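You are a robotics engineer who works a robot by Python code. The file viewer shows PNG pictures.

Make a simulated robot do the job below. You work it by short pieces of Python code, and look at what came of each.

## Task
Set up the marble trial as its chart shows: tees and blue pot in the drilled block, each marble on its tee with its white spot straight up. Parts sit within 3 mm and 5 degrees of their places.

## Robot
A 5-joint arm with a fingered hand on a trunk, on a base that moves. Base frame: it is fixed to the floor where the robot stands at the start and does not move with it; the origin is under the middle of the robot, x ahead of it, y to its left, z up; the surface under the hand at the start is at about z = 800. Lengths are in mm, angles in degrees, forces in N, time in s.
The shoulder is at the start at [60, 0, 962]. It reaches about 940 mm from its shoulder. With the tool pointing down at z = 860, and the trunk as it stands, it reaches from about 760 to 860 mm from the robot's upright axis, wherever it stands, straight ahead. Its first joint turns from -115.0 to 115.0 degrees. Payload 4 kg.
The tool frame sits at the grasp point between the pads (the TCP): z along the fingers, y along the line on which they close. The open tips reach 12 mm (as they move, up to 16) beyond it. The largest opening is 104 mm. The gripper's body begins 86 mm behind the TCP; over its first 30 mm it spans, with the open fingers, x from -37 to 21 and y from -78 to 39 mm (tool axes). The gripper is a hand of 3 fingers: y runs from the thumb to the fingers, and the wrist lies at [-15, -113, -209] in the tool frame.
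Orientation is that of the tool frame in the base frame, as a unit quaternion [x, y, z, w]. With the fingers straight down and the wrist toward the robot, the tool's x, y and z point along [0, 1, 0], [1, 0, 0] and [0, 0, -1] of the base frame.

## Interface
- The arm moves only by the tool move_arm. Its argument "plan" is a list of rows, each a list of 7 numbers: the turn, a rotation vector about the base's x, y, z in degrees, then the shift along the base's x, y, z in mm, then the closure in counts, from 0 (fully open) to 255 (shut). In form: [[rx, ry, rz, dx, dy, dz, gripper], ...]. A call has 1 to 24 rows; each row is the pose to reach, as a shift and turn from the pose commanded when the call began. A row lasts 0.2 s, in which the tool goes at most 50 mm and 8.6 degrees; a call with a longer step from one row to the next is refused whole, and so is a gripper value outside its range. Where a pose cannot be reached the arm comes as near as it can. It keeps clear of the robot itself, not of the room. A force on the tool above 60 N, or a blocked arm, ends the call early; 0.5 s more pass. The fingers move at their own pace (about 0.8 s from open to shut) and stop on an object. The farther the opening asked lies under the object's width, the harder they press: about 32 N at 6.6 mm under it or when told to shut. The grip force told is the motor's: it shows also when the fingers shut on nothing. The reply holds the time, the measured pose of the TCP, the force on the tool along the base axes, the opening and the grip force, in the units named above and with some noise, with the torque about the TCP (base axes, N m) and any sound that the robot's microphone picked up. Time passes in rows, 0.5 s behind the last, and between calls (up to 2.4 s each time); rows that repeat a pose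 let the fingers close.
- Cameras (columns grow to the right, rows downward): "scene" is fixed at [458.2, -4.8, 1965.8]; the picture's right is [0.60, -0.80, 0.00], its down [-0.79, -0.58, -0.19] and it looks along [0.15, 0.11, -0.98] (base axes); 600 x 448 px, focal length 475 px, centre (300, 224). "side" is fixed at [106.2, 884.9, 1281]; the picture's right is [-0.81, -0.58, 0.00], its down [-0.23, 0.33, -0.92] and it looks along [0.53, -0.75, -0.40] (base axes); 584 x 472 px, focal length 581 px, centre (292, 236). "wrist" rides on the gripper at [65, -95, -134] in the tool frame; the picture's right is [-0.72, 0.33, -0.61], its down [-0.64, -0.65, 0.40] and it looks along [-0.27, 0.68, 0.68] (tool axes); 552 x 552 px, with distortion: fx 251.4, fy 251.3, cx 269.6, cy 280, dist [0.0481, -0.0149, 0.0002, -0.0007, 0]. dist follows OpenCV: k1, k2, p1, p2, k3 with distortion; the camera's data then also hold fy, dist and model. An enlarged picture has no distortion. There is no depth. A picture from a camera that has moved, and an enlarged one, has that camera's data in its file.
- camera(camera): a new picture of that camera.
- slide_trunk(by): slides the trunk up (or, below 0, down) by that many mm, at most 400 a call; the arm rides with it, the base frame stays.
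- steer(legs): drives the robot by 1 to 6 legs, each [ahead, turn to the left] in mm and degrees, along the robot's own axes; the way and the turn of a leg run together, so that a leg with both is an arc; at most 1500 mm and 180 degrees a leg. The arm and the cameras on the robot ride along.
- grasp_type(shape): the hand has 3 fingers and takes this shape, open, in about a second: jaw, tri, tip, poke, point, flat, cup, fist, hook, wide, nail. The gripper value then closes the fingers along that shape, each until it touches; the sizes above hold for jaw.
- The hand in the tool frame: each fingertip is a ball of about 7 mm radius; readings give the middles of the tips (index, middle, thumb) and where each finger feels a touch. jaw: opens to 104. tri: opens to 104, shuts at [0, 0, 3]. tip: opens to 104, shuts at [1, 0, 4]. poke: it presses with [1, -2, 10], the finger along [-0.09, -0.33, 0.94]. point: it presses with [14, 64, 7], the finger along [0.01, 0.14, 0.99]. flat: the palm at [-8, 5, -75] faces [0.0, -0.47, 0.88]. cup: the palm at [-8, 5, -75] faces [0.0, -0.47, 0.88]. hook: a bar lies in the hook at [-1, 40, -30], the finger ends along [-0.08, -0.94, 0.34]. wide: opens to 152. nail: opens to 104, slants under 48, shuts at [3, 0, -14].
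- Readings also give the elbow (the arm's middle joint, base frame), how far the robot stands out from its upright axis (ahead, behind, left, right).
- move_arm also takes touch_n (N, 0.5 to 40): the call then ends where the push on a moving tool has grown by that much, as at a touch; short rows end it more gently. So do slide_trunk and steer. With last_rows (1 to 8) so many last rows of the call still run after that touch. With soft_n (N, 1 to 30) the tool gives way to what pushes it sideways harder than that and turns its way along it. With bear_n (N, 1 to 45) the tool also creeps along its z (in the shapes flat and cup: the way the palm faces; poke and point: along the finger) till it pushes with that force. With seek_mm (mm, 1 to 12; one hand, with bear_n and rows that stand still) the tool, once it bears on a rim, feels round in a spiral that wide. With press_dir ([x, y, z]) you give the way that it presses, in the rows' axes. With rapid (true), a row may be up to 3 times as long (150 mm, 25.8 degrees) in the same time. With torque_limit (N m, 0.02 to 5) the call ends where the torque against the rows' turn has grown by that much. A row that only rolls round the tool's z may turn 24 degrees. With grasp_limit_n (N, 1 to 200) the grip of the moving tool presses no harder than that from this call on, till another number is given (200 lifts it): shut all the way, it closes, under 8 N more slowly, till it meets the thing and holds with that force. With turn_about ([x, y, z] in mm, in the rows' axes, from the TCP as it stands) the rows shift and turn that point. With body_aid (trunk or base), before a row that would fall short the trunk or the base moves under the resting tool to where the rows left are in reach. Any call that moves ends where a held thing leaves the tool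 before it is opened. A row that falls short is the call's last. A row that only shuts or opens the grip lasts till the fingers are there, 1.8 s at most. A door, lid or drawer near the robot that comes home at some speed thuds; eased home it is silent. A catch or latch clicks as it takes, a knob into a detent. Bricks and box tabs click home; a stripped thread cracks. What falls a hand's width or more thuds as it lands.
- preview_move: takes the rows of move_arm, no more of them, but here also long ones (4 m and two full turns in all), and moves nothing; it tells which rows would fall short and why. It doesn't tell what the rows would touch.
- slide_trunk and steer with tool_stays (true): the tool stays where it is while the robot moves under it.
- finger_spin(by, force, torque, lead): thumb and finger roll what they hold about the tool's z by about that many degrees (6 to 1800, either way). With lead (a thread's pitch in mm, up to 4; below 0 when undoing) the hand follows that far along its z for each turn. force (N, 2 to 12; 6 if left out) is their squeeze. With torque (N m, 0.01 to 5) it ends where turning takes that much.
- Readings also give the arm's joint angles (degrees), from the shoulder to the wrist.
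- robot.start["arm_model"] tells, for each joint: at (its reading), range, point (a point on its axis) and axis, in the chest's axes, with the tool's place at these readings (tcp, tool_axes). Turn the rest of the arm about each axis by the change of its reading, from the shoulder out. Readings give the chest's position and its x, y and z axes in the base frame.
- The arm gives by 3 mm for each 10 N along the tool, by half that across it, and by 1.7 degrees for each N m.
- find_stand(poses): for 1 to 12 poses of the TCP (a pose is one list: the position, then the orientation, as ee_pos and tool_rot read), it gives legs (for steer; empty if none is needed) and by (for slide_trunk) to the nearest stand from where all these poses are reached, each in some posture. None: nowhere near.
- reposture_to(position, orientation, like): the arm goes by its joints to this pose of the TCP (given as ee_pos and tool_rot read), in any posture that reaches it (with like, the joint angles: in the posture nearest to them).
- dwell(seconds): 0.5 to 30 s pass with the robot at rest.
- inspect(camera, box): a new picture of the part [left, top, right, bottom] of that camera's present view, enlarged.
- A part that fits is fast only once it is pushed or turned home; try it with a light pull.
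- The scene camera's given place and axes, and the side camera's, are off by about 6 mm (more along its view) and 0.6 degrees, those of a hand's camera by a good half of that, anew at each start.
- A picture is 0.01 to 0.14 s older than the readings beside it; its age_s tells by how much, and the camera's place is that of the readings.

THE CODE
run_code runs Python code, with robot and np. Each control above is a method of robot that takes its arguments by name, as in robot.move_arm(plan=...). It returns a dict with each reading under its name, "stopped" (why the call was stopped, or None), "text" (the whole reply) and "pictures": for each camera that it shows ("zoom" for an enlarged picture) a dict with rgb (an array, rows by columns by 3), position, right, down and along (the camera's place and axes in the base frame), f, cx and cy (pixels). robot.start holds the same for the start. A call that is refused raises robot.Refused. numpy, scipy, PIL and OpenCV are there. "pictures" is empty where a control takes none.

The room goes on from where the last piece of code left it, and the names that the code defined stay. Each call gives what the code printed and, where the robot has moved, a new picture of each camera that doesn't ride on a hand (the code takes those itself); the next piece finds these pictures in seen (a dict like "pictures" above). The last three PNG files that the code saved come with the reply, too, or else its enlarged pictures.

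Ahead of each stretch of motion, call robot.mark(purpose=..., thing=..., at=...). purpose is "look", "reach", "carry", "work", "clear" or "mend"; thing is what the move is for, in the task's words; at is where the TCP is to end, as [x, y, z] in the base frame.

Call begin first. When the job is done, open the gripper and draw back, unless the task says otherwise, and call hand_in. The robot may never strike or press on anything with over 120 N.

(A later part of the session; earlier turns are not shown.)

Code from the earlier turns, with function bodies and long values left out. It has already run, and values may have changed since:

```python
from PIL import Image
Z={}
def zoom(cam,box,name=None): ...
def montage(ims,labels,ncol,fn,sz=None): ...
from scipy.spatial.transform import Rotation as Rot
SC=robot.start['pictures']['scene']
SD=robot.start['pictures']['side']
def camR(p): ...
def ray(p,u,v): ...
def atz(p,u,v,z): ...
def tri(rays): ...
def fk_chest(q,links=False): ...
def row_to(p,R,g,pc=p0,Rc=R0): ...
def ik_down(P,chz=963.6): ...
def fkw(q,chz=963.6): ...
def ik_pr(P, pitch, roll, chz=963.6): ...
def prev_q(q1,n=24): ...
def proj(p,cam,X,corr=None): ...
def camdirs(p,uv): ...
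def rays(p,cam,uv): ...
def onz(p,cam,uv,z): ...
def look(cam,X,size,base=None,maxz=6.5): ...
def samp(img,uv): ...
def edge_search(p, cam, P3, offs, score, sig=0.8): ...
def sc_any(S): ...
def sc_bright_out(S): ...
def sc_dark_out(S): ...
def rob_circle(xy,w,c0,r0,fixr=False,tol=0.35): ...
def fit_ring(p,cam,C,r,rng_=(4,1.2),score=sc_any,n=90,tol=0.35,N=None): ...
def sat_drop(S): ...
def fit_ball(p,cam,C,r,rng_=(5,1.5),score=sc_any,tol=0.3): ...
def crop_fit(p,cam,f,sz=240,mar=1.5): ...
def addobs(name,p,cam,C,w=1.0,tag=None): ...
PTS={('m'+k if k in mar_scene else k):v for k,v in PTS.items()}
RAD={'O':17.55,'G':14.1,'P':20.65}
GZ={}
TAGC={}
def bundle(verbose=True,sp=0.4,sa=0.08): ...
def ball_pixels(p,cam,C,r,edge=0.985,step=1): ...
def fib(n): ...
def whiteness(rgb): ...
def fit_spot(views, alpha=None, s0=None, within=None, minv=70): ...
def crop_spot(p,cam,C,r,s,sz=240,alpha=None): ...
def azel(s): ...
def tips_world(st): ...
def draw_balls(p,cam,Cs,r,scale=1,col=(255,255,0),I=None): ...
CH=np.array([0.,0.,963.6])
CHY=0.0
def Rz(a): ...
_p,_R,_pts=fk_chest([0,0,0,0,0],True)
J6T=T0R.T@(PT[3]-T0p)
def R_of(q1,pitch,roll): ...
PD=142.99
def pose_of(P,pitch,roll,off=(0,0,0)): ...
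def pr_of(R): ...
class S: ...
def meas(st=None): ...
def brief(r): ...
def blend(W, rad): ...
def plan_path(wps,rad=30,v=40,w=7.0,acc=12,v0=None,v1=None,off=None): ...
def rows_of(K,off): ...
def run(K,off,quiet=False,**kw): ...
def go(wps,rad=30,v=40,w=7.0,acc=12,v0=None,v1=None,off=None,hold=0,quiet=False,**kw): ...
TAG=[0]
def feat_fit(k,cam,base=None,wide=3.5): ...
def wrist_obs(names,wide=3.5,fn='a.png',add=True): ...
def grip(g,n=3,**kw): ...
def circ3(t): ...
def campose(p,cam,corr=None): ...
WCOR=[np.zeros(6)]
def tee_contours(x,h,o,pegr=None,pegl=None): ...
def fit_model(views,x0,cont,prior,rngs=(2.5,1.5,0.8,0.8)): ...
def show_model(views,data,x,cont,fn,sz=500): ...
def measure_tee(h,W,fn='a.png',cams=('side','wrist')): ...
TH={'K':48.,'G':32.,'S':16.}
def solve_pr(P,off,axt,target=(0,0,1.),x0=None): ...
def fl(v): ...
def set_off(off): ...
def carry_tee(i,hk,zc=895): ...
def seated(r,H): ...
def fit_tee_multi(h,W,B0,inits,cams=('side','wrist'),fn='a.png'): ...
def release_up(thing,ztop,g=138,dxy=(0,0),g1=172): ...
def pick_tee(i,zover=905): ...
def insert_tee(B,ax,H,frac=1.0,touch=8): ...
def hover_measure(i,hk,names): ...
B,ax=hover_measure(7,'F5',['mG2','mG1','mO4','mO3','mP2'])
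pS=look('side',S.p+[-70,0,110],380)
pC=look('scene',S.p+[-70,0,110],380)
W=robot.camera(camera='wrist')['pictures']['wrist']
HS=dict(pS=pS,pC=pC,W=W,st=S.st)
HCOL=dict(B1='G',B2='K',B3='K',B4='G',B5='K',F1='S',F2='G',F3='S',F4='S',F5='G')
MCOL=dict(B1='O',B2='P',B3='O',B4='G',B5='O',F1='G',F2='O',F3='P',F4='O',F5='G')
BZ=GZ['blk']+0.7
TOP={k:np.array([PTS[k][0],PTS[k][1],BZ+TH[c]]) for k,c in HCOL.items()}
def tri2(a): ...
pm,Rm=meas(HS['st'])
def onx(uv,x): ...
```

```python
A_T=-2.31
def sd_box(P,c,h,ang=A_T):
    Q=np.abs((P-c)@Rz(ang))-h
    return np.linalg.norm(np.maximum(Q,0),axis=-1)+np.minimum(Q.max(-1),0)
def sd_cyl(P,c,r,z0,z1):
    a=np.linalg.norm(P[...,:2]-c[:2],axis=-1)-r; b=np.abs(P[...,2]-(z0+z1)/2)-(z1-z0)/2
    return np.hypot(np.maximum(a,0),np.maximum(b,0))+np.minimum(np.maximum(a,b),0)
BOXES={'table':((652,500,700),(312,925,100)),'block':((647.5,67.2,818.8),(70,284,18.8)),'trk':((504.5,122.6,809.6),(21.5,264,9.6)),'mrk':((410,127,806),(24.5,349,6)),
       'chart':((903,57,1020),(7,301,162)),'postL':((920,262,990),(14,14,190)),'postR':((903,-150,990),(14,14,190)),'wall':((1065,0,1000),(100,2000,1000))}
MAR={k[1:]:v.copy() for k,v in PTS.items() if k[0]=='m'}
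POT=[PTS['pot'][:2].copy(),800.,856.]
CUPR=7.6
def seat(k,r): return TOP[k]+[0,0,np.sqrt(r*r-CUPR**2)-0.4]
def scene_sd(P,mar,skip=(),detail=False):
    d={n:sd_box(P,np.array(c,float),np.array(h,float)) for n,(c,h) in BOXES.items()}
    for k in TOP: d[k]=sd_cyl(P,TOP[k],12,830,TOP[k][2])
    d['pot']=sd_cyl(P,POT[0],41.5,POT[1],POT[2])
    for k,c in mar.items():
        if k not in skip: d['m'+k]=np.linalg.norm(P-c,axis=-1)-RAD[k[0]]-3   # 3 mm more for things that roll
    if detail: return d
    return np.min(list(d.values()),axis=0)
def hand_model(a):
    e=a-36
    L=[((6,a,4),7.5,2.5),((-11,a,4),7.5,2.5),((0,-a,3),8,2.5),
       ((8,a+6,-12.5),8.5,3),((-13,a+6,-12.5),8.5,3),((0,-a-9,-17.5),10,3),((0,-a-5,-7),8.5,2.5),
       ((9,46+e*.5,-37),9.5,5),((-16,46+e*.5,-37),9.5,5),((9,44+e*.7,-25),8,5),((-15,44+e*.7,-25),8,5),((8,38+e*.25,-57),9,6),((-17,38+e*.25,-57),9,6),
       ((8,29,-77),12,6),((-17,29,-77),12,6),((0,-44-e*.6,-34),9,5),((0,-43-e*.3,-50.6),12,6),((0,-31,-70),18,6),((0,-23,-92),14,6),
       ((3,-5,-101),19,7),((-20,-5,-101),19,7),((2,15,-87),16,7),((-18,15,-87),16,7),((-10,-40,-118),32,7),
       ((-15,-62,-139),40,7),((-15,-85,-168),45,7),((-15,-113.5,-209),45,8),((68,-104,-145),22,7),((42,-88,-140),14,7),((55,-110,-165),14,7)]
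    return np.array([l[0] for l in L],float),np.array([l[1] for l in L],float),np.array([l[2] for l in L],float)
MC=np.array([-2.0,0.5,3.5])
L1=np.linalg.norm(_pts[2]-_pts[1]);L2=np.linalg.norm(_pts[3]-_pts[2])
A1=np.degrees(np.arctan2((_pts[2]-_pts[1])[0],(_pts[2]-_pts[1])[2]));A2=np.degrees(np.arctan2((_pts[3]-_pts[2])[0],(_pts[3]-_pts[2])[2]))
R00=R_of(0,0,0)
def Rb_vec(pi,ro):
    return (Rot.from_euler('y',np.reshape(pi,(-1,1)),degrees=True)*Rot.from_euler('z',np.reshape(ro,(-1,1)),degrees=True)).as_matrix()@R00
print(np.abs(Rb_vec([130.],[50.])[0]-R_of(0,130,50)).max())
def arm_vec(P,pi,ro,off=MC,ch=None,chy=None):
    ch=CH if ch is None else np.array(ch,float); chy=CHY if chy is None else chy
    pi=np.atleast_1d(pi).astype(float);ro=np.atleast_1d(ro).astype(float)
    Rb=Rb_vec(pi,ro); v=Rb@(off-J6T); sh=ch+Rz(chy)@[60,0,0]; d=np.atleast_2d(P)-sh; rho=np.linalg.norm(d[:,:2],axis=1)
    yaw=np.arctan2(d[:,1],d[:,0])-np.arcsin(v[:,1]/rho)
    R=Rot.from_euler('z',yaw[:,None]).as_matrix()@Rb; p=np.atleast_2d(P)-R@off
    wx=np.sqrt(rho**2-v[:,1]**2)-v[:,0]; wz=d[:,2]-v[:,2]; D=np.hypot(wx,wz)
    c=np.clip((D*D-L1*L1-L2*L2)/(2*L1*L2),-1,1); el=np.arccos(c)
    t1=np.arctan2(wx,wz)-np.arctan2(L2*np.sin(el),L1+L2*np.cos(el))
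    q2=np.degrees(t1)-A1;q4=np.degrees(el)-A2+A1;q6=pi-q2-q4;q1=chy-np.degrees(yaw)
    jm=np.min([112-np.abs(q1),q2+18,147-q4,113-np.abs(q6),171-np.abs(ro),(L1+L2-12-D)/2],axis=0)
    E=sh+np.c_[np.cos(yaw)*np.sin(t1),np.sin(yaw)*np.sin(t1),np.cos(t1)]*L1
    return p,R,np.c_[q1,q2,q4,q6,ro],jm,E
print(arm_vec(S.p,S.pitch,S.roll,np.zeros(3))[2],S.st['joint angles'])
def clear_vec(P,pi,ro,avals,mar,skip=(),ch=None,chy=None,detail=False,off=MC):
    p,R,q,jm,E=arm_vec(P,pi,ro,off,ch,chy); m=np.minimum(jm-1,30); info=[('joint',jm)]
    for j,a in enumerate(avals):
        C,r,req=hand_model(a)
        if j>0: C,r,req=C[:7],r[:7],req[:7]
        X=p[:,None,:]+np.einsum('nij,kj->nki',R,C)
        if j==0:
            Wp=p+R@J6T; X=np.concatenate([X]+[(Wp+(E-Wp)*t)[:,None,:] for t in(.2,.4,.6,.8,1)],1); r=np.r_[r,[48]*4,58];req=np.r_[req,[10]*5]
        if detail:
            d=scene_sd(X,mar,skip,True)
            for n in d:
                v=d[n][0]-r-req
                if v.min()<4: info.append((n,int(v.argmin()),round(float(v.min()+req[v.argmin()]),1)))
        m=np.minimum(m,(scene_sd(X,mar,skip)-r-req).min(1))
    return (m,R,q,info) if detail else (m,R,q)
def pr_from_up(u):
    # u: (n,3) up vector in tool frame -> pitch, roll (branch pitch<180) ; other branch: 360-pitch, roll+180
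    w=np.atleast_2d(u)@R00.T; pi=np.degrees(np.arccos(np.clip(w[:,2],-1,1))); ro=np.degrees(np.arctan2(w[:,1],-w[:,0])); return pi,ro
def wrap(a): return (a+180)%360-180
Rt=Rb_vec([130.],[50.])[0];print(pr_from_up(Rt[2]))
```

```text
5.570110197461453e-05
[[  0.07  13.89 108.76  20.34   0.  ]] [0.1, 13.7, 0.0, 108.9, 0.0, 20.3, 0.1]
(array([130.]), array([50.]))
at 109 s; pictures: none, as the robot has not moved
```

```python
def sph(az,el): az,el=np.radians([az,el]);return np.array([np.cos(el)*np.cos(az),np.cos(el)*np.sin(az),np.sin(el)])
SPOT={'P2':sph(115,-6),'G2':sph(66,8),'O5':sph(-172.5,-21),'G3':sph(-122,-10),'G1':sph(-98,-11),'O3':sph(-24,9),'O4':sph(-40,-20),'O1':sph(0,-90),'O2':sph(0,-90),'P1':sph(0,-90)}
PG,RG=np.meshgrid(np.arange(92,262,3.),np.arange(-171,172,3.));PG=PG.ravel();RG=RG.ravel()
_u=Rb_vec(PG,RG)[:,2,:]; _k=(_u[:,2]<0.05)&(np.abs(_u[:,1])<0.8); PG=PG[_k];RG=RG[_k]; print(len(PG))
def avs(r): return (r+12.5,r+5.5)
POT_END=[PTS['rec'][:2].copy(),831.,887.]
def one_step(P1,s,P2,r,mar,skip,ch1=None,ch2=None,c1=None):
    m1,R1,q1=c1 if c1 is not None else clear_vec(P1,PG,RG,avs(r),mar,skip,ch1)
    ok=np.where(m1>-3)[0]
    if len(ok)==0: return -99,None
    st=np.einsum('nji,j->ni',R1[ok],s); k=st[:,2]<0.1; ok=ok[k];st=st[k]
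    if len(ok)==0: return -99,None
    pi,ro=pr_from_up(st); best=(-99,None)
    for a,b in((pi,ro),(360-pi,wrap(ro+180))):
        m2,R2,q2=clear_vec(P2,a,b,avs(r),mar,skip,ch2); m=np.minimum(m1[ok],m2); i=m.argmax()
        if m[i]>best[0]: best=(m[i],(PG[ok[i]],RG[ok[i]],round(a[i]),round(b[i]),round(m1[ok[i]],1),round(m2[i],1)))
    return best
POT0=POT; POT=POT_END
import time;t0=time.time()
for ch in ((0,0,963.6),(0,0,1160),(130,0,1060),(130,0,1200)):
    print('chest',ch)
    for k in ['P2','G2','O5','G3','G1','O3','O4']:
        r=RAD[k[0]]; c1=clear_vec(MAR[k],PG,RG,avs(r),MAR,(k,),ch); out=[]
        for t in MCOL:
            if MCOL[t]==k[0]:
                m,x=one_step(MAR[k],SPOT[k],seat(t,r),r,MAR,(k,),ch,ch,c1); out.append('%s %.1f %s'%(t,m,tuple(float(a) for a in x) if m>-1.5 else ''))
        print('  ',k,int((c1[0]>0).sum()),' | '.join(out))
print(time.time()-t0)
```

```text
5147
chest (0, 0, 963.6)
   P2 686 B2 4.4 (113.0, -69.0, 140.0, 64.0, 4.4, 4.4) | F3 4.4 (113.0, -69.0, 140.0, 64.0, 4.4, 4.4)
   G2 120 B4 -22.8  | F1 -37.2  | F5 -20.4 
   O5 174 B1 -12.1  | B3 -4.3  | B5 -4.3  | F2 -4.3  | F4 -7.7 
   G3 146 B4 -5.8  | F1 -5.8  | F5 -5.8 
   G1 122 B4 -0.4 (233.0, 129.0, 99.0, 60.0, -0.4, 0.4) | F1 0.2 (233.0, 132.0, 99.0, 63.0, 0.3, 0.2) | F5 0.4 (230.0, 135.0, 98.0, 67.0, 0.4, 1.4)
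   O3 348 B1 -42.9  | B3 -18.7  | B5 -16.0  | F2 -42.2  | F4 -52.0 
   O4 226 B1 -99.0  | B3 -99.0  | B5 -99.0  | F2 -99.0  | F4 -99.0 
chest (0, 0, 1160)
   P2 693 B2 4.4 (113.0, -69.0, 140.0, 64.0, 4.4, 4.4) | F3 4.4 (113.0, -69.0, 140.0, 64.0, 4.4, 4.4)
   G2 120 B4 -22.8  | F1 -37.2  | F5 -20.4 
   O5 144 B1 -12.1  | B3 -4.3  | B5 -4.3  | F2 -4.3  | F4 -7.7 
   G3 146 B4 -5.8  | F1 -5.8  | F5 -5.8 
   G1 150 B4 0.2 (236.0, 129.0, 100.0, 60.0, 0.2, 0.5) | F1 0.2 (233.0, 132.0, 99.0, 63.0, 0.3, 0.2) | F5 0.4 (230.0, 135.0, 98.0, 67.0, 0.4, 1.4)
   O3 329 B1 -45.7  | B3 -26.0  | B5 -21.6  | F2 -45.7  | F4 -53.0 
   O4 203 B1 -99.0  | B3 -99.0  | B5 -99.0  | F2 -99.0  | F4 -99.0 
chest (130, 0, 1060)
   P2 905 B2 0.9 (119.0, -72.0, 141.0, 79.0, 0.9, 1.0) | F3 0.9 (119.0, -72.0, 141.0, 79.0, 0.9, 1.0)
   G2 121 B4 -19.7  | F1 -34.4  | F5 -19.8 
   O5 261 B1 -13.3  | B3 -3.2  | B5 -3.2  | F2 -3.2  | F4 -7.1 
   G3 146 B4 -7.5  | F1 -7.5  | F5 -7.5 
   G1 61 B4 -0.9 (239.0, 126.0, 110.0, 63.0, -0.8, -0.9) | F1 -0.8 (239.0, 126.0, 110.0, 63.0, -0.8, 0.4) | F5 -5.8 
   O3 388 B1 -13.0  | B3 -5.2  | B5 -5.2  | F2 -7.2  | F4 -29.7 
   O4 301 B1 -85.4  | B3 -69.4  | B5 -69.4  | F2 -85.4  | F4 -99.0 
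chest (130, 0, 1200)
   P2 904 B2 1.2 (116.0, -72.0, 143.0, 77.0, 1.4, 1.2) | F3 1.2 (116.0, -72.0, 143.0, 77.0, 1.4, 1.2)
   G2 121 B4 -19.7  | F1 -34.4  | F5 -19.8 
   O5 261 B1 -13.3  | B3 -3.2  | B5 -3.2  | F2 -3.2  | F4 -6.0 
   G3 146 B4 -7.5  | F1 -7.5  | F5 -7.5 
   G1 105 B4 -0.9 (239.0, 126.0, 110.0, 63.0, -0.8, -0.9) | F1 -0.8 (239.0, 126.0, 110.0, 63.0, -0.8, 0.4) | F5 -0.8 (239.0, 126.0, 110.0, 63.0, -0.8, 0.4)
   O3 388 B1 -13.0  | B3 -7.2  | B5 -8.0  | F2 -7.8  | F4 -29.7 
   O4 301 B1 -85.4  | B3 -69.4  | B5 -69.4  | F2 -85.4  | F4 -99.0 
28.311281442642212
at 109 s; pictures: none, as the robot has not moved
```

```python
from scipy.spatial import cKDTree
FB=fib(6000);FT_=cKDTree(FB)
def tee_set(t,r,mar,skip,ch,mmin=-1.0,cap=4):
    m,R,q=clear_vec(seat(t,r),PG,RG,avs(r),mar,skip,ch); k=np.where(m>mmin)[0]; return dict(m=np.minimum(m[k],cap),R=R[k],pi=PG[k],ro=RG[k])
def src_set(k_,mar,ch,mmin=-1.0,cap=4,P=None):
    r=RAD[k_[0]]; m,R,q=clear_vec(mar[k_] if P is None else P,PG,RG,avs(r),mar,(k_,),ch); k=np.where(m>mmin)[0]; return dict(m=np.minimum(m[k],cap),R=R[k],pi=PG[k],ro=RG[k])
def sub(B,n=700):
    if len(B['m'])<=n: return B
    i=np.random.default_rng(0).choice(len(B['m']),n,replace=False); return {a:b[i] for a,b in B.items()}
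def last_map(B):
    s=np.einsum('aij,bj->abi',B['R'],B['R'][:,2,:]).reshape(-1,3); m=np.minimum(B['m'][:,None],B['m'][None,:]).ravel()
    idx=FT_.query(s)[1]; M=np.full(len(FB),-9.); np.maximum.at(M,idx,m); return M
def two_step(A,s,B,M):
    if len(A['m'])==0 or len(B['m'])==0: return -9,None
    st=np.einsum('nji,j->ni',A['R'],s); s2=np.einsum('bij,aj->abi',B['R'],st).reshape(-1,3)
    m=np.minimum(np.minimum(A['m'][:,None],B['m'][None,:]).ravel(),M[FT_.query(s2)[1]]); i=m.argmax(); a,b=divmod(i,len(B['m']))
    return m[i],(A['pi'][a],A['ro'][a],B['pi'][b],B['ro'][b],*azel(s2[i]))
FULL={MCOL[t]+t:seat(t,RAD[MCOL[t]]) for t in MCOL}
t0=time.time()
for ch in ((0,0,963.6),(0,0,1100),(100,0,1100),(100,0,1230)):
    print('chest',ch)
    for k in MAR:
        r=RAD[k[0]];A=sub(src_set(k,MAR,ch),400);out=[]
        for t in MCOL:
            if MCOL[t]==k[0]:
                key=(t,ch)
                if 'CB' not in globals(): CB={}
                if key not in CB:
                    B=sub(tee_set(t,r,FULL,(k[0]+t,),ch),600); CB[key]=(B,last_map(B) if len(B['m']) else None)
                B,M=CB[key]; m,x=two_step(A,SPOT[k],B,M); out.append('%s %.1f'%(t,m))
        print('  ',k,len(A['m']),round(A['m'].max(),1) if len(A['m']) else None,' | '.join(out))
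print(time.time()-t0)
```

```text
chest (0, 0, 963.6)
   O1 348 4.0 B1 0.1 | B3 1.6 | B5 3.3 | F2 2.6 | F4 1.3
   O2 305 4.0 B1 -9.0 | B3 1.6 | B5 3.2 | F2 2.4 | F4 -9.0
   P1 400 4.0 B2 4.0 | F3 1.2
   G1 230 3.3 B4 0.4 | F1 0.4 | F5 1.4
   P2 400 4.0 B2 4.0 | F3 4.0
   O3 400 4.0 B1 -0.6 | B3 3.7 | B5 4.0 | F2 4.0 | F4 2.4
   O4 276 4.0 B1 -9.0 | B3 0.7 | B5 2.1 | F2 2.0 | F4 0.0
   G2 159 3.8 B4 -0.3 | F1 -0.0 | F5 1.8
   O5 201 4.0 B1 4.0 | B3 4.0 | B5 4.0 | F2 4.0 | F4 4.0
   G3 222 3.7 B4 1.3 | F1 1.6 | F5 1.9
chest (0, 0, 1100)
   O1 360 4.0 B1 0.1 | B3 1.8 | B5 3.3 | F2 2.6 | F4 1.6
   O2 328 4.0 B1 -9.0 | B3 2.0 | B5 3.7 | F2 2.5 | F4 0.1
   P1 400 4.0 B2 4.0 | F3 1.9
   G1 282 3.3 B4 0.4 | F1 0.4 | F5 1.4
   P2 400 4.0 B2 4.0 | F3 4.0
   O3 400 4.0 B1 0.9 | B3 3.4 | B5 4.0 | F2 4.0 | F4 2.4
   O4 274 4.0 B1 -9.0 | B3 0.7 | B5 2.7 | F2 2.0 | F4 -0.3
   G2 159 3.8 B4 -0.3 | F1 -0.0 | F5 1.8
   O5 200 4.0 B1 4.0 | B3 4.0 | B5 4.0 | F2 4.0 | F4 4.0
   G3 222 3.7 B4 1.3 | F1 1.6 | F5 1.9
chest (100, 0, 1100)
   O1 400 4.0 B1 -0.3 | B3 2.1 | B5 4.0 | F2 3.5 | F4 0.3
   O2 249 4.0 B1 -0.8 | B3 2.2 | B5 4.0 | F2 3.5 | F4 0.2
   P1 400 4.0 B2 4.0 | F3 3.2
   G1 128 2.6 B4 -0.4 | F1 0.2 | F5 1.4
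   P2 400 4.0 B2 4.0 | F3 4.0
   O3 400 4.0 B1 1.1 | B3 4.0 | B5 4.0 | F2 4.0 | F4 1.6
   O4 362 4.0 B1 -9.0 | B3 2.1 | B5 3.8 | F2 4.0 | F4 0.2
   G2 160 3.8 B4 -0.3 | F1 0.9 | F5 1.4
   O5 307 4.0 B1 4.0 | B3 4.0 | B5 4.0 | F2 4.0 | F4 3.2
   G3 220 3.7 B4 1.3 | F1 1.5 | F5 1.5
chest (100, 0, 1230)
   O1 396 4.0 B1 -0.2 | B3 2.2 | B5 4.0 | F2 3.1 | F4 1.6
   O2 339 4.0 B1 -0.8 | B3 2.4 | B5 4.0 | F2 3.2 | F4 0.5
   P1 400 4.0 B2 4.0 | F3 3.2
   G1 283 3.6 B4 -0.4 | F1 0.4 | F5 1.5
   P2 400 4.0 B2 4.0 | F3 4.0
   O3 400 4.0 B1 1.1 | B3 4.0 | B5 4.0 | F2 4.0 | F4 3.1
   O4 362 4.0 B1 -9.0 | B3 1.4 | B5 4.0 | F2 3.7 | F4 0.2
   G2 160 3.8 B4 -0.3 | F1 0.8 | F5 2.0
   O5 307 4.0 B1 4.0 | B3 4.0 | B5 4.0 | F2 4.0 | F4 4.0
   G3 220 3.7 B4 1.3 | F1 1.5 | F5 1.9
110.0961401462555
at 109 s; pictures: none, as the robot has not moved
```

```python
POT=POT0
P=PTS['pot']
robot.mark(purpose='reach',thing='blue pot',at=fl([P[0],P[1],843]))
def rebase(r,shift=None):
    global CH,CHY
    S.st=r; CH=np.array(r['chest position'],float); ax=np.array(r['chest axes']); CHY=np.degrees(np.arctan2(ax[0][1],ax[0][0]))
    S.p,S.R=meas(r); q=r['joint angles']; S.pitch=q[1]+q[3]+q[5]; S.roll=q[6]
r=robot.slide_trunk(by=110); brief(r); print(r['chest position'])
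r=robot.steer(legs=[[110,0]]); print(r['text']); rebase(r); print(CH,CHY)
assert not r['stopped']
set_off([-2,0,0])
K,off=plan_path([(P[0],P[1],930,PD,0,0),(P[0],P[1],885,PD,0,0)],rad=[(150,45)])
print(arm_vec(K[-1,:3],PD,0,off)[2:4],arm_vec([P[0],P[1],843],PD,0,off)[2:4],arm_vec([P[0],P[1],960],PD,0,off)[2:4])
r=run(K,off)
WCOR[0]=np.zeros(6)
W=robot.camera(camera='wrist')['pictures']['wrist']
Image.fromarray(W['rgb']).resize((1104,1104),Image.LANCZOS).save('c.png')
```

```text
stopped None | time_s 110.5 | ee_pos [609.2, 14.9, 1023.2] | wrist_force [0.1, 0.1, 0.4] | opening 56.8 | grasp_force 0.2 | fingertips [[6.1, 35.7, 4.3], [-10.7, 35.8, 3.3], [0.3, -37.2, 3.2]] | joint angles [0.1, 13.8, 0.0, 109.0, 0.0, 20.2, 0.1]
[1.9, -0.4, 1072.1]
time_s: 111.9
ee_pos: [722.1, 14.6, 1022.7]
tool_rot: [0.708, 0.706, 0.0, -0.001]
wrist_force: [-0.1, 0.2, 0.6]
ft_torque: [-0.02, 0.01, 0.04]
opening: 56.8
grasp_force: 0.1
shape: jaw
fingertips: [[6.1, 35.7, 4.3], [-10.7, 35.8, 3.3], [0.3, -37.2, 3.2]]
joint angles: [0.1, 13.7, 0.0, 108.9, 0.0, 20.3, 0.1]
elbow: [286.7, -3.0, 1393.8]
trunk travel left (down, up): [-585.0, 405.0]
robot x, y, heading: [109.9, 2.0, -0.1]
stands out: [679.0, 286.0, 326.0, 326.0]
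chest position: [112.3, 0.4, 1071.1]
chest axes: [[1.0, -0.0007, -0.0009], [0.0007, 1.0, -0.0001], [0.0009, 0.0001, 1.0]]
[ 112.3    0.4 1071.1] -0.04010703910834209
(array([[-37.66,  63.33,  48.28,  31.38,   0.  ]]), array([11.04])) (array([[-37.66,  66.92,  48.35,  27.72,   0.  ]]), array([11.11])) (array([[-37.66,  58.87,  44.45,  39.67,   0.  ]]), array([7.63]))
stopped None | time_s 115.6 | ee_pos [777.5, 485.9, 887.5] | wrist_force [-0.5, -0.6, 0.1] | opening 99.6 | grasp_force 0.1 | fingertips [[5.9, 59.2, 2.8], [-10.8, 59.3, 4.2], [-0.1, -60.8, 2.4]] | joint angles [-37.7, 63.2, 0.0, 48.5, 0.0, 31.3, -0.2]
    ["joints allow a turn about the tool's z of: [0.0, 0.0]"]
   err [-0.95 -0.74  2.5 ] [-0.11 -0.2   0.16] rows 16 chest [111.8, 0.8, 1072.5]
at 116 s; pictures: scene, side, c.png
```

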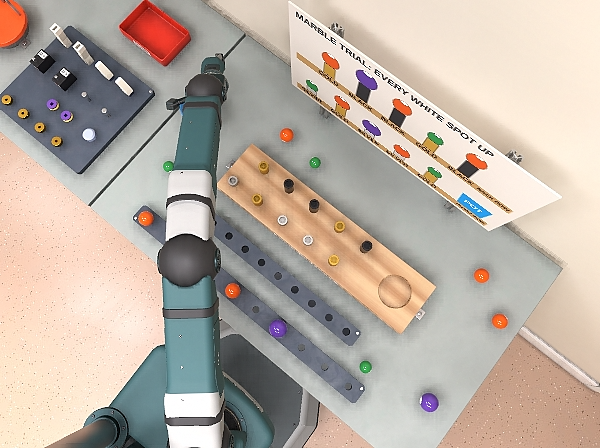

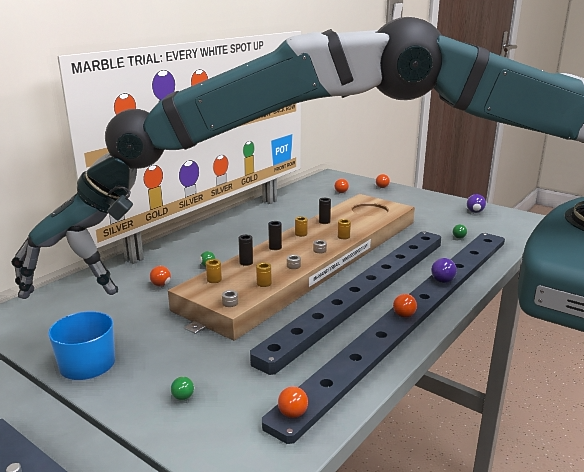

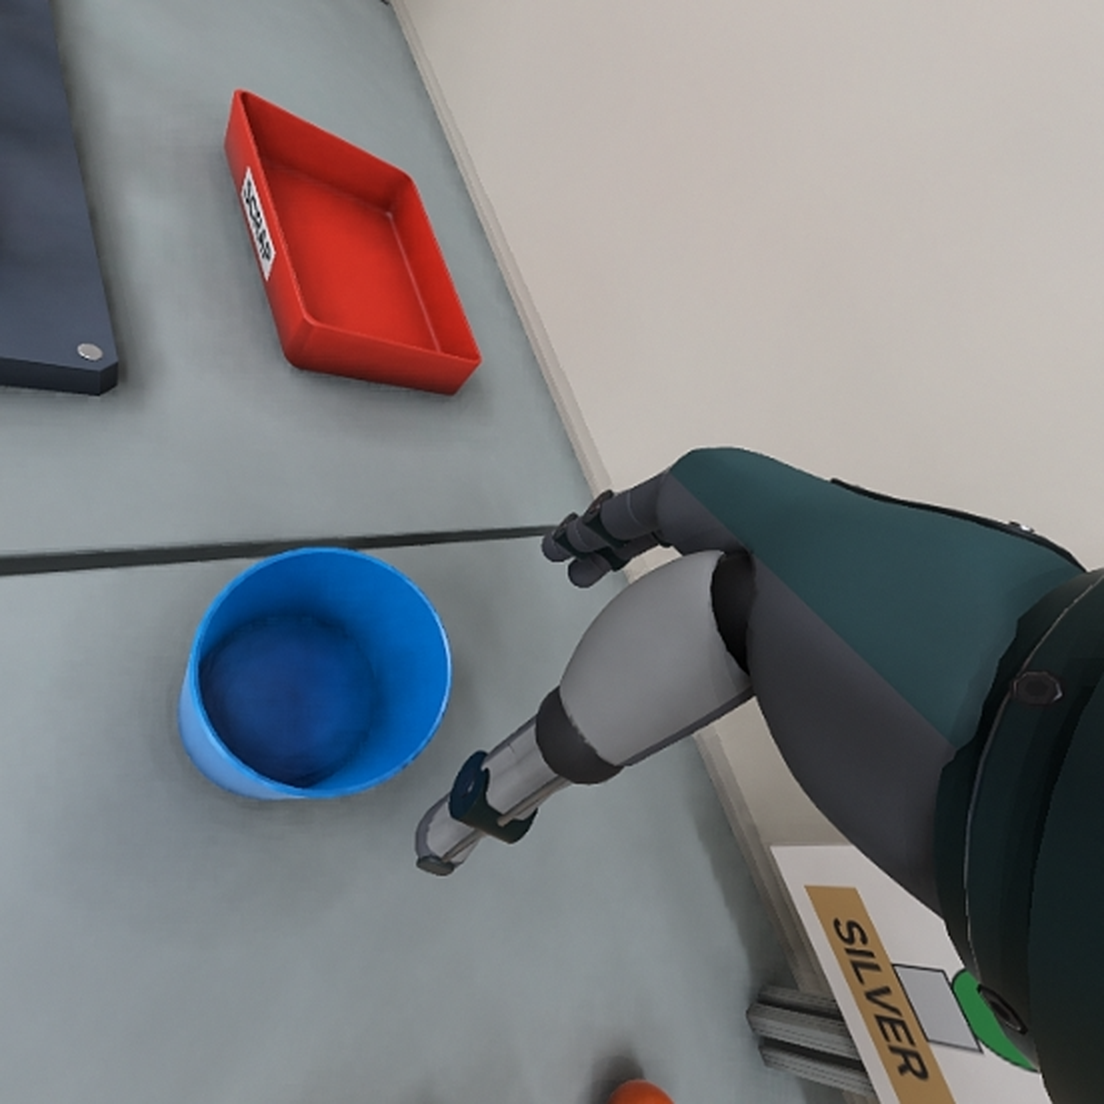

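```python
print(S.st['text'])
def fit_pot(W,X0,cams=('side','wrist'),fn='a.png'):
    rs=[];ims=[]
    for cam,X in zip(cams,X0):
        p=look(cam,X,125,base=W if cam=='wrist' else None); f=fit_ring(p,cam,X,40.3,(5,2.5,1.5),sc_any,tol=0.5); print(cam,f['C'],f['r'],f['n']); ims.append(crop_fit(p,cam,f,450,1.6))
        o,_=campose(p,cam); d=f['C']-o; rs.append((o,d/np.linalg.norm(d)))
    montage(ims,list(cams),len(ims),fn); return tri(rs)
Xa=onz(SD,'side',(81,327.5),855.6)[0];Xb=onz(W,'wrist',(161,336),855.6)[0];print(Xa,Xb)
print(fit_pot(W,[Xa,Xb]))
for k in ['O1','O2','P1','G1','P2','O3','O4','G2','O5','G3']:
    p=look('side',MAR[k],60); f=fit_ball(p,'side',MAR[k],RAD[k[0]]); print(k,(f['C']-MAR[k]).round(1),f['n'],end='; ')
```

```text
time_s: 115.6
ee_pos: [777.5, 485.9, 887.5]
tool_rot: [0.44, 0.898, 0.0, 0.002]
wrist_force: [-0.5, -0.6, 0.1]
ft_torque: [0.03, -0.01, -0.01]
opening: 99.6
grasp_force: 0.1
shape: jaw
fingertips: [[5.9, 59.2, 2.8], [-10.8, 59.3, 4.2], [-0.1, -60.8, 2.4]]
joint angles: [-37.7, 63.2, 0.0, 48.5, 0.0, 31.3, -0.2]
elbow: [423.7, 195.6, 1193.5]
joints allow a turn about the tool's z of: [0.0, 0.0]
trunk travel left (down, up): [-585.0, 405.0]
robot x, y, heading: [109.8, 2.0, -0.1]
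stands out: [738.0, 286.0, 539.0, 326.0]
chest position: [111.8, 0.8, 1072.5]
chest axes: [[1.0, -0.0005, 0.0001], [0.0005, 1.0, -0.0002], [-0.0001, 0.0002, 1.0]]
[722.84 509.82 855.6 ] [722.06 504.63 855.6 ]
side [710.67 514.87 855.6 ] 40.21213605789356 68
wrist [720.48 505.87 855.6 ] 46.37237394009223 34
(array([723.49, 507.19, 846.78]), [np.float64(0.20285986823997276), np.float64(0.20285986823990776)])
O1 [-0.1 -0.1  0. ] 90; O2 [-0.1 -0.  -0. ] 79; P1 [-0.1 -0.  -0. ] 73; G1 [ 0.   0.  -0.1] 87; P2 [-0.1 -0.  -0. ] 84; O3 [-0. -0. -0.] 85; O4 [ 0.  0. -0.] 82; G2 [ 0.  -0.1  0.2] 59; O5 [ 0.  0. -0.] 77; G3 [ 0.  0. -0.] 88;
at 116 s; pictures: a.png
```

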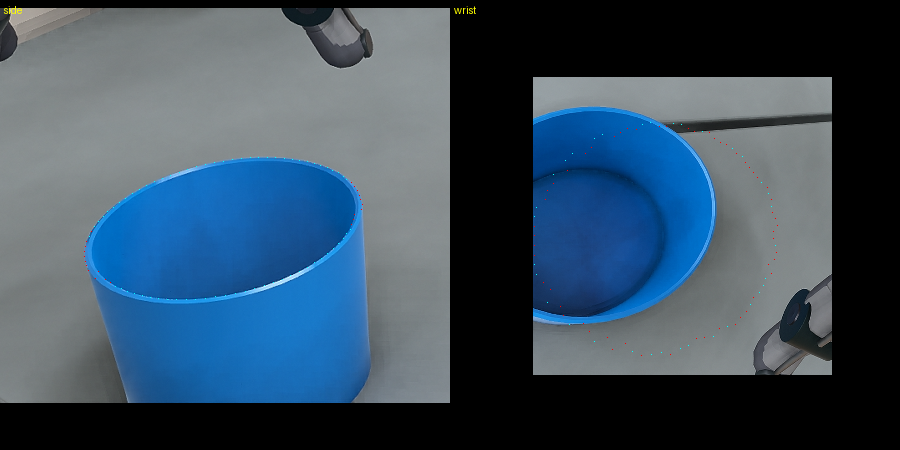

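```python
W=robot.camera(camera='wrist')['pictures']['wrist'];Sd=robot.camera(camera='side')['pictures']['side']
r=robot.dwell(seconds=1.0); brief(r); S.st=r
W2=robot.camera(camera='wrist')['pictures']['wrist'];Sd2=robot.camera(camera='side')['pictures']['side']
M=Image.new('RGB',(1136,1104));M.paste(Image.fromarray(W['rgb']),(0,0));M.paste(Image.fromarray(Sd['rgb']),(552,0));M.paste(Image.fromarray(W2['rgb']),(0,552));M.paste(Image.fromarray(Sd2['rgb']),(552,552));M.save('a.png')
```

```text
stopped None | time_s 117.0 | ee_pos [777.7, 485.8, 887.7] | wrist_force [-0.4, 0.4, -0.1] | opening 99.6 | grasp_force 0.0 | fingertips [[5.9, 59.2, 2.8], [-10.8, 59.3, 4.2], [-0.1, -60.8, 2.4]] | joint angles [-37.7, 63.1, 0.0, 48.6, 0.0, 31.2, -0.2]
    ['mean force: [0.18, 0.07, 0.08]']
at 117 s; pictures: scene, side, a.png
```

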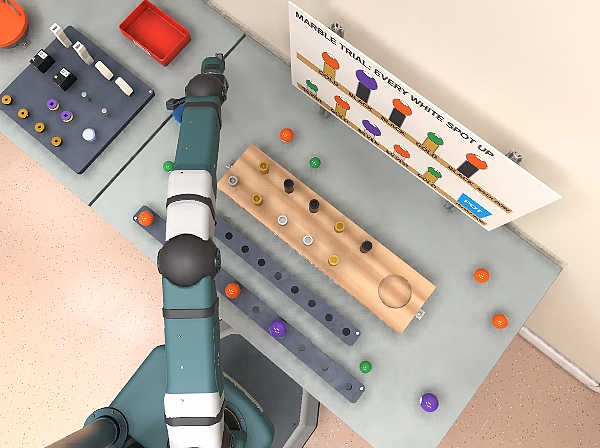

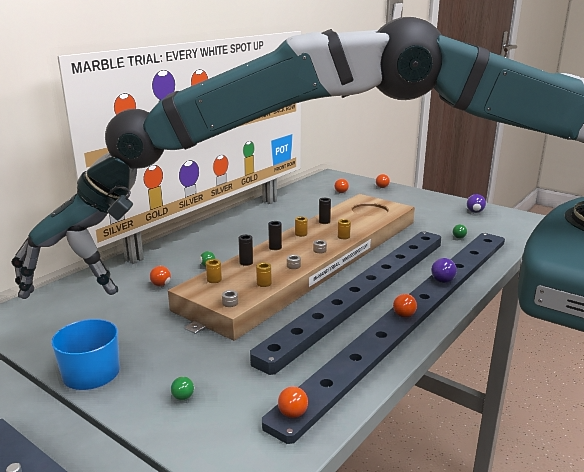

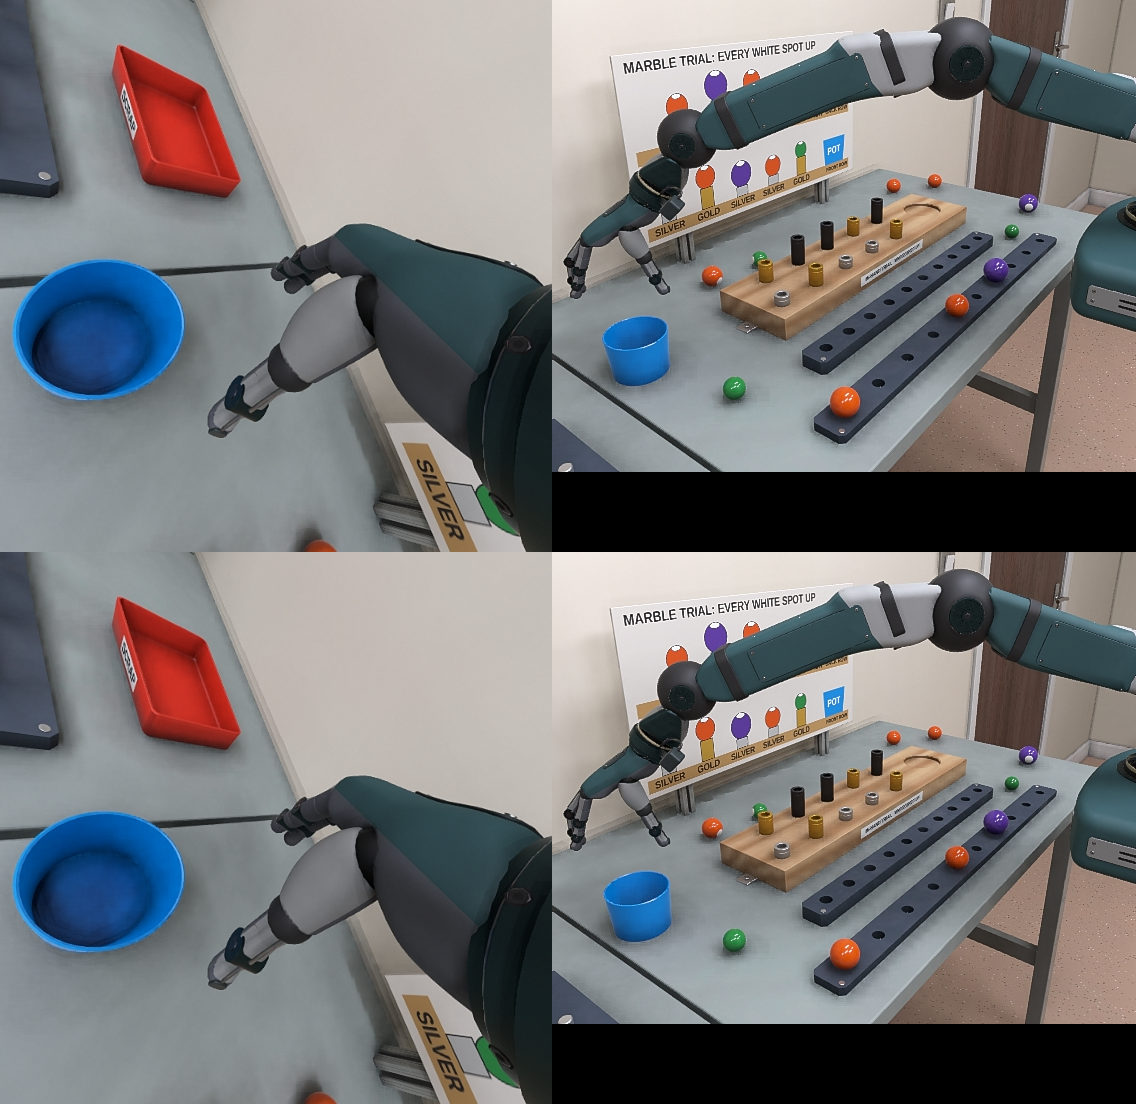

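```python
Xa=onz(SD,'side',(85.5,336.5),855.6)[0];Xb=onz(W2,'wrist',(103,330),855.6)[0];print(Xa,Xb)
X,e=fit_pot(W2,[Xa,Xa]);print(X,e)
```

```text
[699.59 519.91 855.6 ] [692.95 517.05 855.6 ]
side [702.44 518.75 855.6 ] 40.19380356363373 70
wrist [699.45 520.43 855.6 ] 41.47914293550653 87
[699.29 520.26 857.52] [np.float64(0.4041587288054243), np.float64(0.4041587288055305)]
at 117 s; pictures: a.png
```

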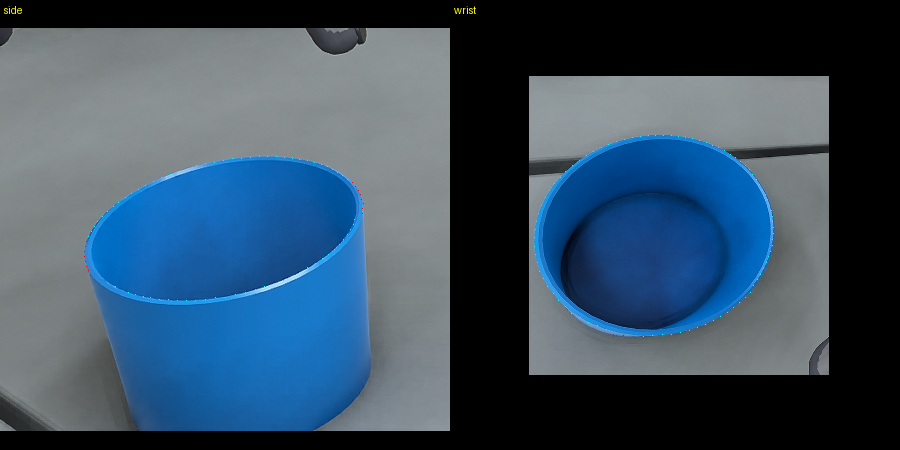

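```python
P=np.array([699.5,520.3,857.]);POT=[P[:2].copy(),800.,857.]
robot.mark(purpose='reach',thing='blue pot',at=fl([P[0],P[1],843]))
r=go([(P[0],P[1],888,PD,0,0),(P[0],P[1],874,PD,0,0)],rad=[(30,10)],acc=10)
W=robot.camera(camera='wrist')['pictures']['wrist']
p=look('side',P,125); f=fit_ring(p,'side',P,41,(5,2.5,1.5),sc_any,tol=0.5); print(f['C'],f['r'],f['n'])
assert np.linalg.norm(f['C']-P)<3.5 and f['n']>35
pm,Rm=meas(); e=pm-S.p
K,off=plan_path([(P[0]-0.6*e[0],P[1]-0.6*e[1],843,PD,0,0)],v=20,acc=10)
last=K[-1].copy();sh=last.copy();sh[5]=255
r=run(np.r_[K,[last,sh]],off,grasp_limit_n=12)
p=look('side',P-[0,0,15],150);Image.fromarray(p['rgb']).save('a.png')
```

```text
stopped None | time_s 118.5 | ee_pos [696.8, 521.7, 874.8] | wrist_force [0.2, 0.7, -0.2] | opening 99.6 | grasp_force 0.2 | fingertips [[5.9, 59.2, 2.8], [-10.8, 59.3, 4.2], [-0.1, -60.8, 2.4]] | joint angles [-43.6, 55.7, 0.0, 64.9, 0.0, 22.4, 0.0]
    ["joints allow a turn about the tool's z of: [0.0, 0.0]"]
   err [-1.32 -0.05  0.8 ] [ 0.1  -0.04 -0.  ] rows 6 chest [111.9, 0.9, 1072.5]
[700.48 520.05 857.  ] 40.09787236429067 70
stopped None | time_s 120.6 | ee_pos [698.6, 520.9, 843.9] | wrist_force [0.9, -0.9, -0.3] | opening 86.9 | grasp_force 0.1 | fingertips [[6.1, 48.3, 3.0], [-10.9, 47.6, 4.3], [0.1, -53.8, 3.2]] | joint angles [-43.6, 58.9, 0.0, 64.1, 0.0, 20.0, 0.0]
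    ['mean force: [-0.09, 0.07, 0.23]', "joints allow a turn about the tool's z of: [0.0, 0.0]"]
   err [-0.31 -0.88  0.9 ] [-0.01  0.01  0.04] rows 6 chest [111.9, 0.9, 1072.5]
at 121 s; pictures: scene, side, a.png
```

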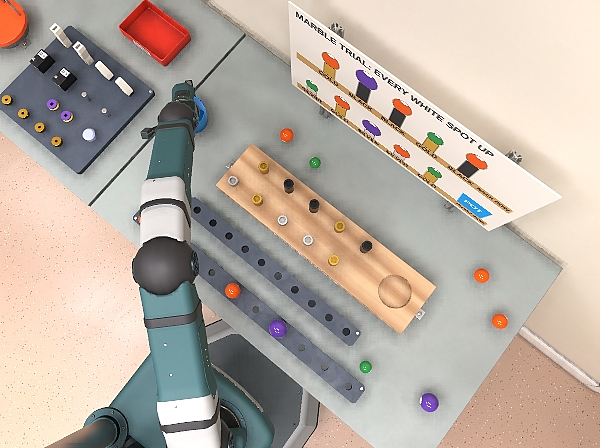

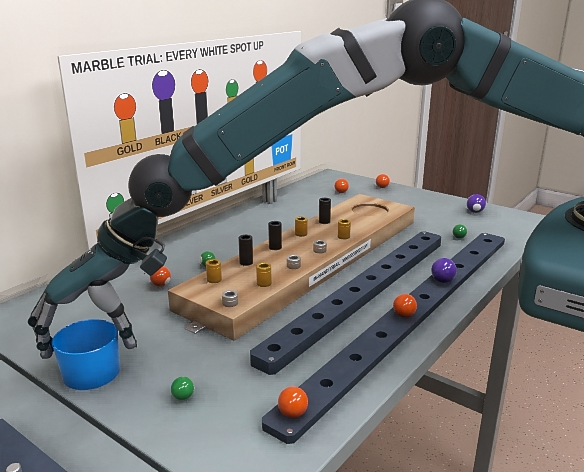

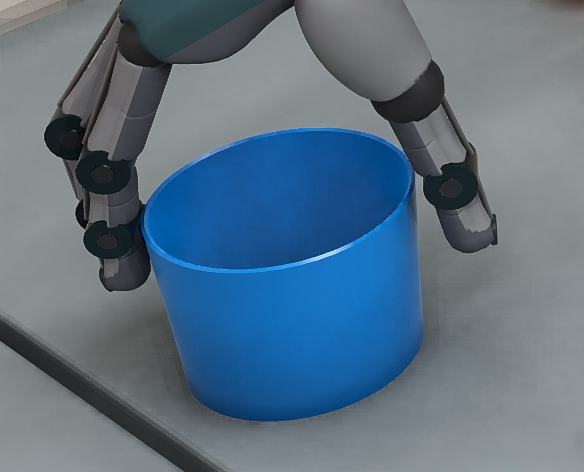

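```python
r=grip(255,1,grasp_limit_n=12)
assert r['grasp_force']>6 and r['opening']>65
pm,Rm=meas(); set_off(Rm.T@(np.array([P[0],P[1],800.])-pm)); print(S.off)
Rc=PTS['rec']; cur=S.p+S.R@S.off
robot.mark(purpose='carry',thing='blue pot',at=fl([Rc[0],Rc[1],831+S.off[2]]))
r=go([(cur[0],cur[1],912),(Rc[0],Rc[1],912),(Rc[0],Rc[1],848)],rad=[(70,90),(55,45)],acc=9)
W=robot.camera(camera='wrist')['pictures']['wrist']
p=look('side',Rc+[0,0,35],150);p1=look('wrist',Rc+[0,0,30],170,base=W)
M=Image.new('RGB',(584+552,552));M.paste(Image.fromarray(p['rgb']),(0,0));M.paste(Image.fromarray(p1['rgb']),(584,0));M.save('a.png')
```

```text
stopped None | time_s 121.7 | ee_pos [698.6, 520.8, 844.4] | wrist_force [0.6, -0.1, 0.9] | opening 83.3 | grasp_force 12.2 | fingertips [[6.3, 42.5, 5.4], [-11.1, 42.5, 4.3], [-0.5, -48.8, 4.8]] | joint angles [-43.6, 58.8, 0.0, 64.2, 0.0, 20.0, 0.0]
    ['mean force: [-0.21, -0.05, 0.75]', 'touch: [[5.6, 38.0, 3.9], [-10.6, 37.2, 3.7], [0.9, -41.2, -12.6]]', "joints allow a turn about the tool's z of: [0.0, 0.0]"]
   err [-0.31 -0.98  1.4 ] [-0.01  0.01  0.04] rows 1 chest [111.8, 0.9, 1072.5]
[-0.98  0.31 44.4 ]
stopped None | time_s 127.0 | ee_pos [637.4, -146.3, 891.4] | wrist_force [0.1, -0.4, -1.0] | opening 84.7 | grasp_force 12.3 | fingertips [[5.3, 41.6, 4.8], [-10.5, 40.8, 3.4], [-1.2, -51.2, 4.6]] | joint angles [19.3, 19.7, 0.0, 127.2, 0.0, -3.9, -0.3]
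    ['touch: [[5.9, 36.1, 5.5], [-10.6, 35.7, 4.5], [-0.6, -42.1, -12.2]]', "joints allow a turn about the tool's z of: [0.0, 0.0]"]
   err [-1.61  0.19 -1.  ] [-0.22  0.13  0.27] rows 24 chest [111.7, 0.7, 1072.5]
at 127 s; pictures: scene, side, a.png
```

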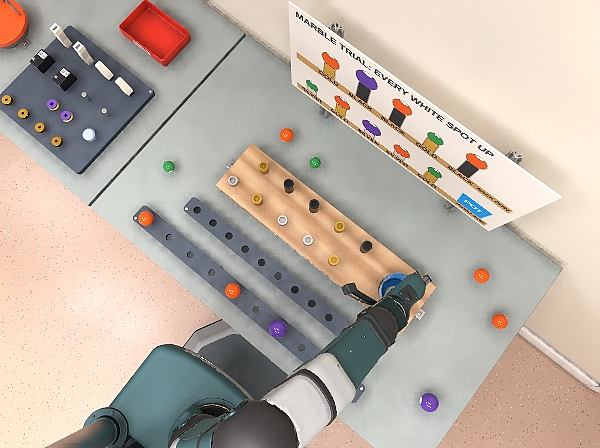

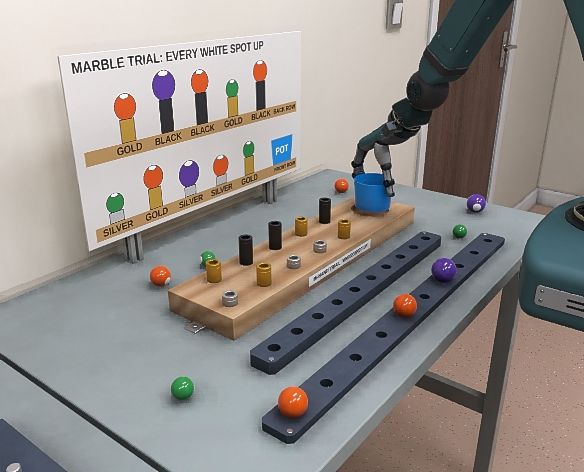

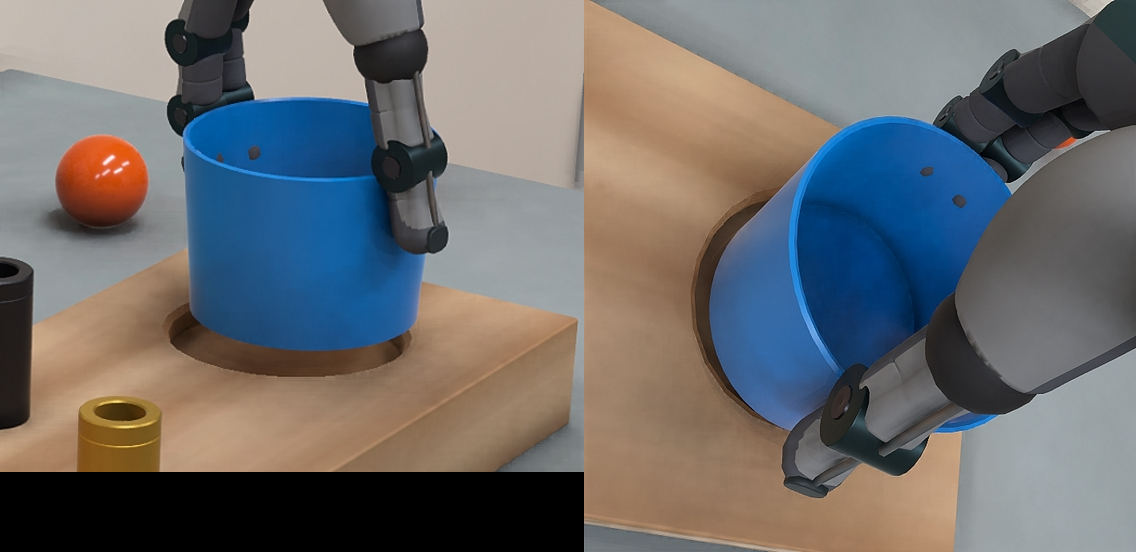

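```python
def pot_contours(x,o):
    B=x[:3];ax=np.array([x[3],x[4],1.]);ax/=np.linalg.norm(ax); rb,rt,h=x[5],x[6],x[7]
    v=o-B; e1=v-ax*(v@ax); D=np.linalg.norm(e1); e1/=D; e2=np.cross(ax,e1); P=[];Tn=[]
    for r,z,a0,a1,n in((rb,0,-55,55,30),(rt,h,100,260,40),(rt-2,h,-70,70,20)):
        for a in np.radians(np.linspace(a0,a1,n)):
            P.append(B+r*(np.cos(a)*e1+np.sin(a)*e2)+z*ax);Tn.append(-np.sin(a)*e1+np.cos(a)*e2)
    k=(rt-rb)/h; a=np.arccos(np.clip((rb+k*(v@ax))/D,-1,1))
    for sg in(1,-1):
        e=np.cos(a)*e1+sg*np.sin(a)*e2
        for z in np.linspace(3,h-3,15): P.append(B+(rb+k*z)*e+z*ax);Tn.append(ax+k*e)
    return np.array(P),np.array(Tn),np.ones(len(P))
WCOR[0]=np.zeros(6)
W=wrist_obs(['mO4','mG1','mO3'],fn='b.png',wide=3); bundle(sp=0.8,sa=0.15); WCOR[0]=TAGC.get(TAG[0],np.zeros(6)); print('tag',WCOR[0])
pm,Rm=meas();B0=pm+Rm@S.off
views=[(p,'side'),(p1,'wrist')]
x,data=fit_model(views,np.r_[B0-[2,0,0],0,0,37,41,57],pot_contours,np.array([4,4,4,.1,.1,2,1,2]),rngs=(5,3,2,1.2,0.8))
show_model(views,data,x,pot_contours,'a.png',600); print(x[:3],np.degrees(x[3:5]),x[5:],PTS['rec'])
```

```text
mO4 [0.99 0.21 0.84] 19.01 34 False ; mO3 [ 0.1   1.36 -2.05] 18.95 29 False ; 
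scene [-0.05  0.18  0.    1.61 -2.27 -1.75] rms 0.05
side [-0.1  -0.05 -0.22 -0.98  2.55 -2.02] rms 0.06
wrist [ 0.13  0.05 -0.06  0.61 -0.29 -5.46] rms 0.06
{'blk': 836.9, 'tab': 800.1, 'tK': 867.2, 'tG': 851.2, 'tS': 835.2} sd F3 [1.84 1.64 0.2 ]
big []
tag [0. 0. 0. 0. 0. 0.]
[ 633.1  -146.52  847.35] [-0.24  0.97] [36.24 40.63 58.38] [ 638.99 -147.52  835.94]
at 127 s; pictures: b.png, a.png
```

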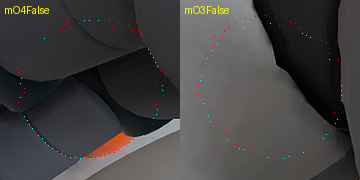

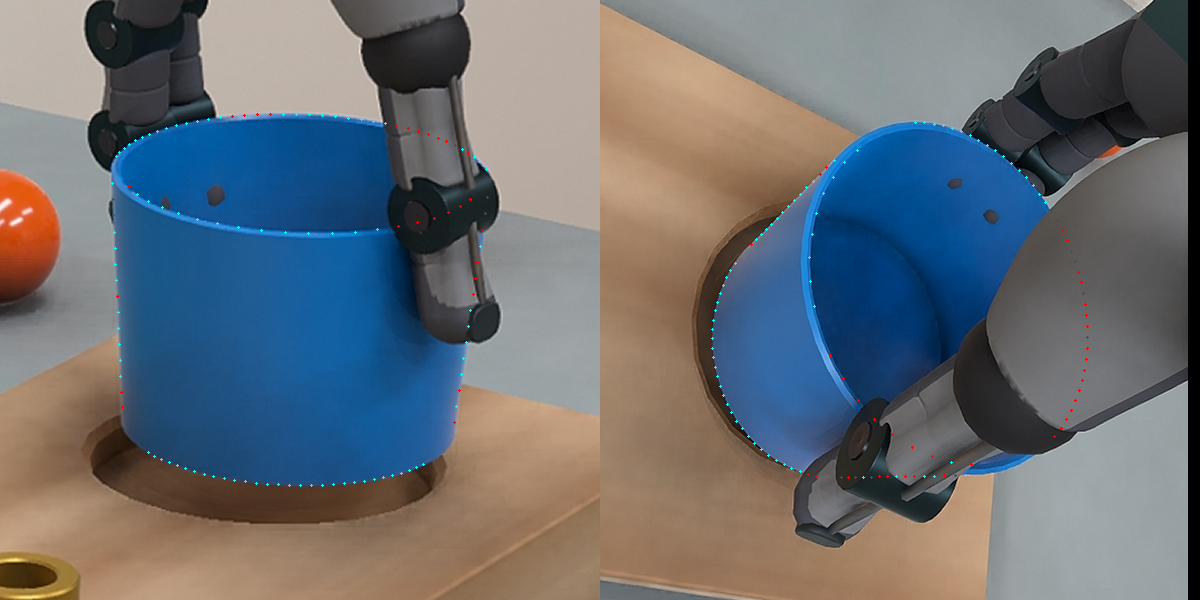

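```python
set_off(S.R.T@(x[:3]-S.p)); pm,Rm=meas(); om=Rm.T@(x[:3]-pm); e=pm-S.p
T=Rc[:2]+0.25*e[:2]
r=go([(T[0],T[1],841),(T[0],T[1],826)],rad=[(4,2)],v=5,acc=5,v0=4,v1=3,touch_n=4)
pm,Rm=meas();print('pot bottom',pm+Rm@om)
W=robot.camera(camera='wrist')['pictures']['wrist']
p=look('side',Rc+[0,0,25],150);p1=look('wrist',Rc+[0,0,20],170,base=W)
views=[(p,'side'),(p1,'wrist')]
M=Image.new('RGB',(584+552,552));M.paste(Image.fromarray(p['rgb']),(0,0));M.paste(Image.fromarray(p1['rgb']),(584,0));M.save('a.png')
```

```text
stopped stopped in row 5: the force on the tool changed by as much as was asked; the commanded pose now lies on the row's line, as far along as the tool got | time_s 128.8 | ee_pos [644.5, -149.1, 874.4] | wrist_force [-0.3, -0.8, 0.6] | opening 80.1 | grasp_force 11.9 | fingertips [[6.2, 41.4, 4.7], [-10.5, 40.0, 3.7], [0.0, -49.0, 4.0]] | joint angles [19.1, 23.1, 0.0, 126.2, 0.0, -6.3, -0.2]
    ['touch: [[6.6, 35.7, 4.5], [-9.6, 34.9, 3.4], [0.3, -42.4, -13.9]]', "joints allow a turn about the tool's z of: [0.0, 0.0]", "stopped in row 5: the force on the tool changed by as much as was asked; the commanded pose now lies on the row's line, as far along as the tool got"]
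   err [0. 0. 0.] [0. 0. 0.] rows 5 chest [111.9, 0.7, 1072.5]
pot bottom [ 640.22 -149.2   830.35]
at 129 s; pictures: scene, side, a.png
```

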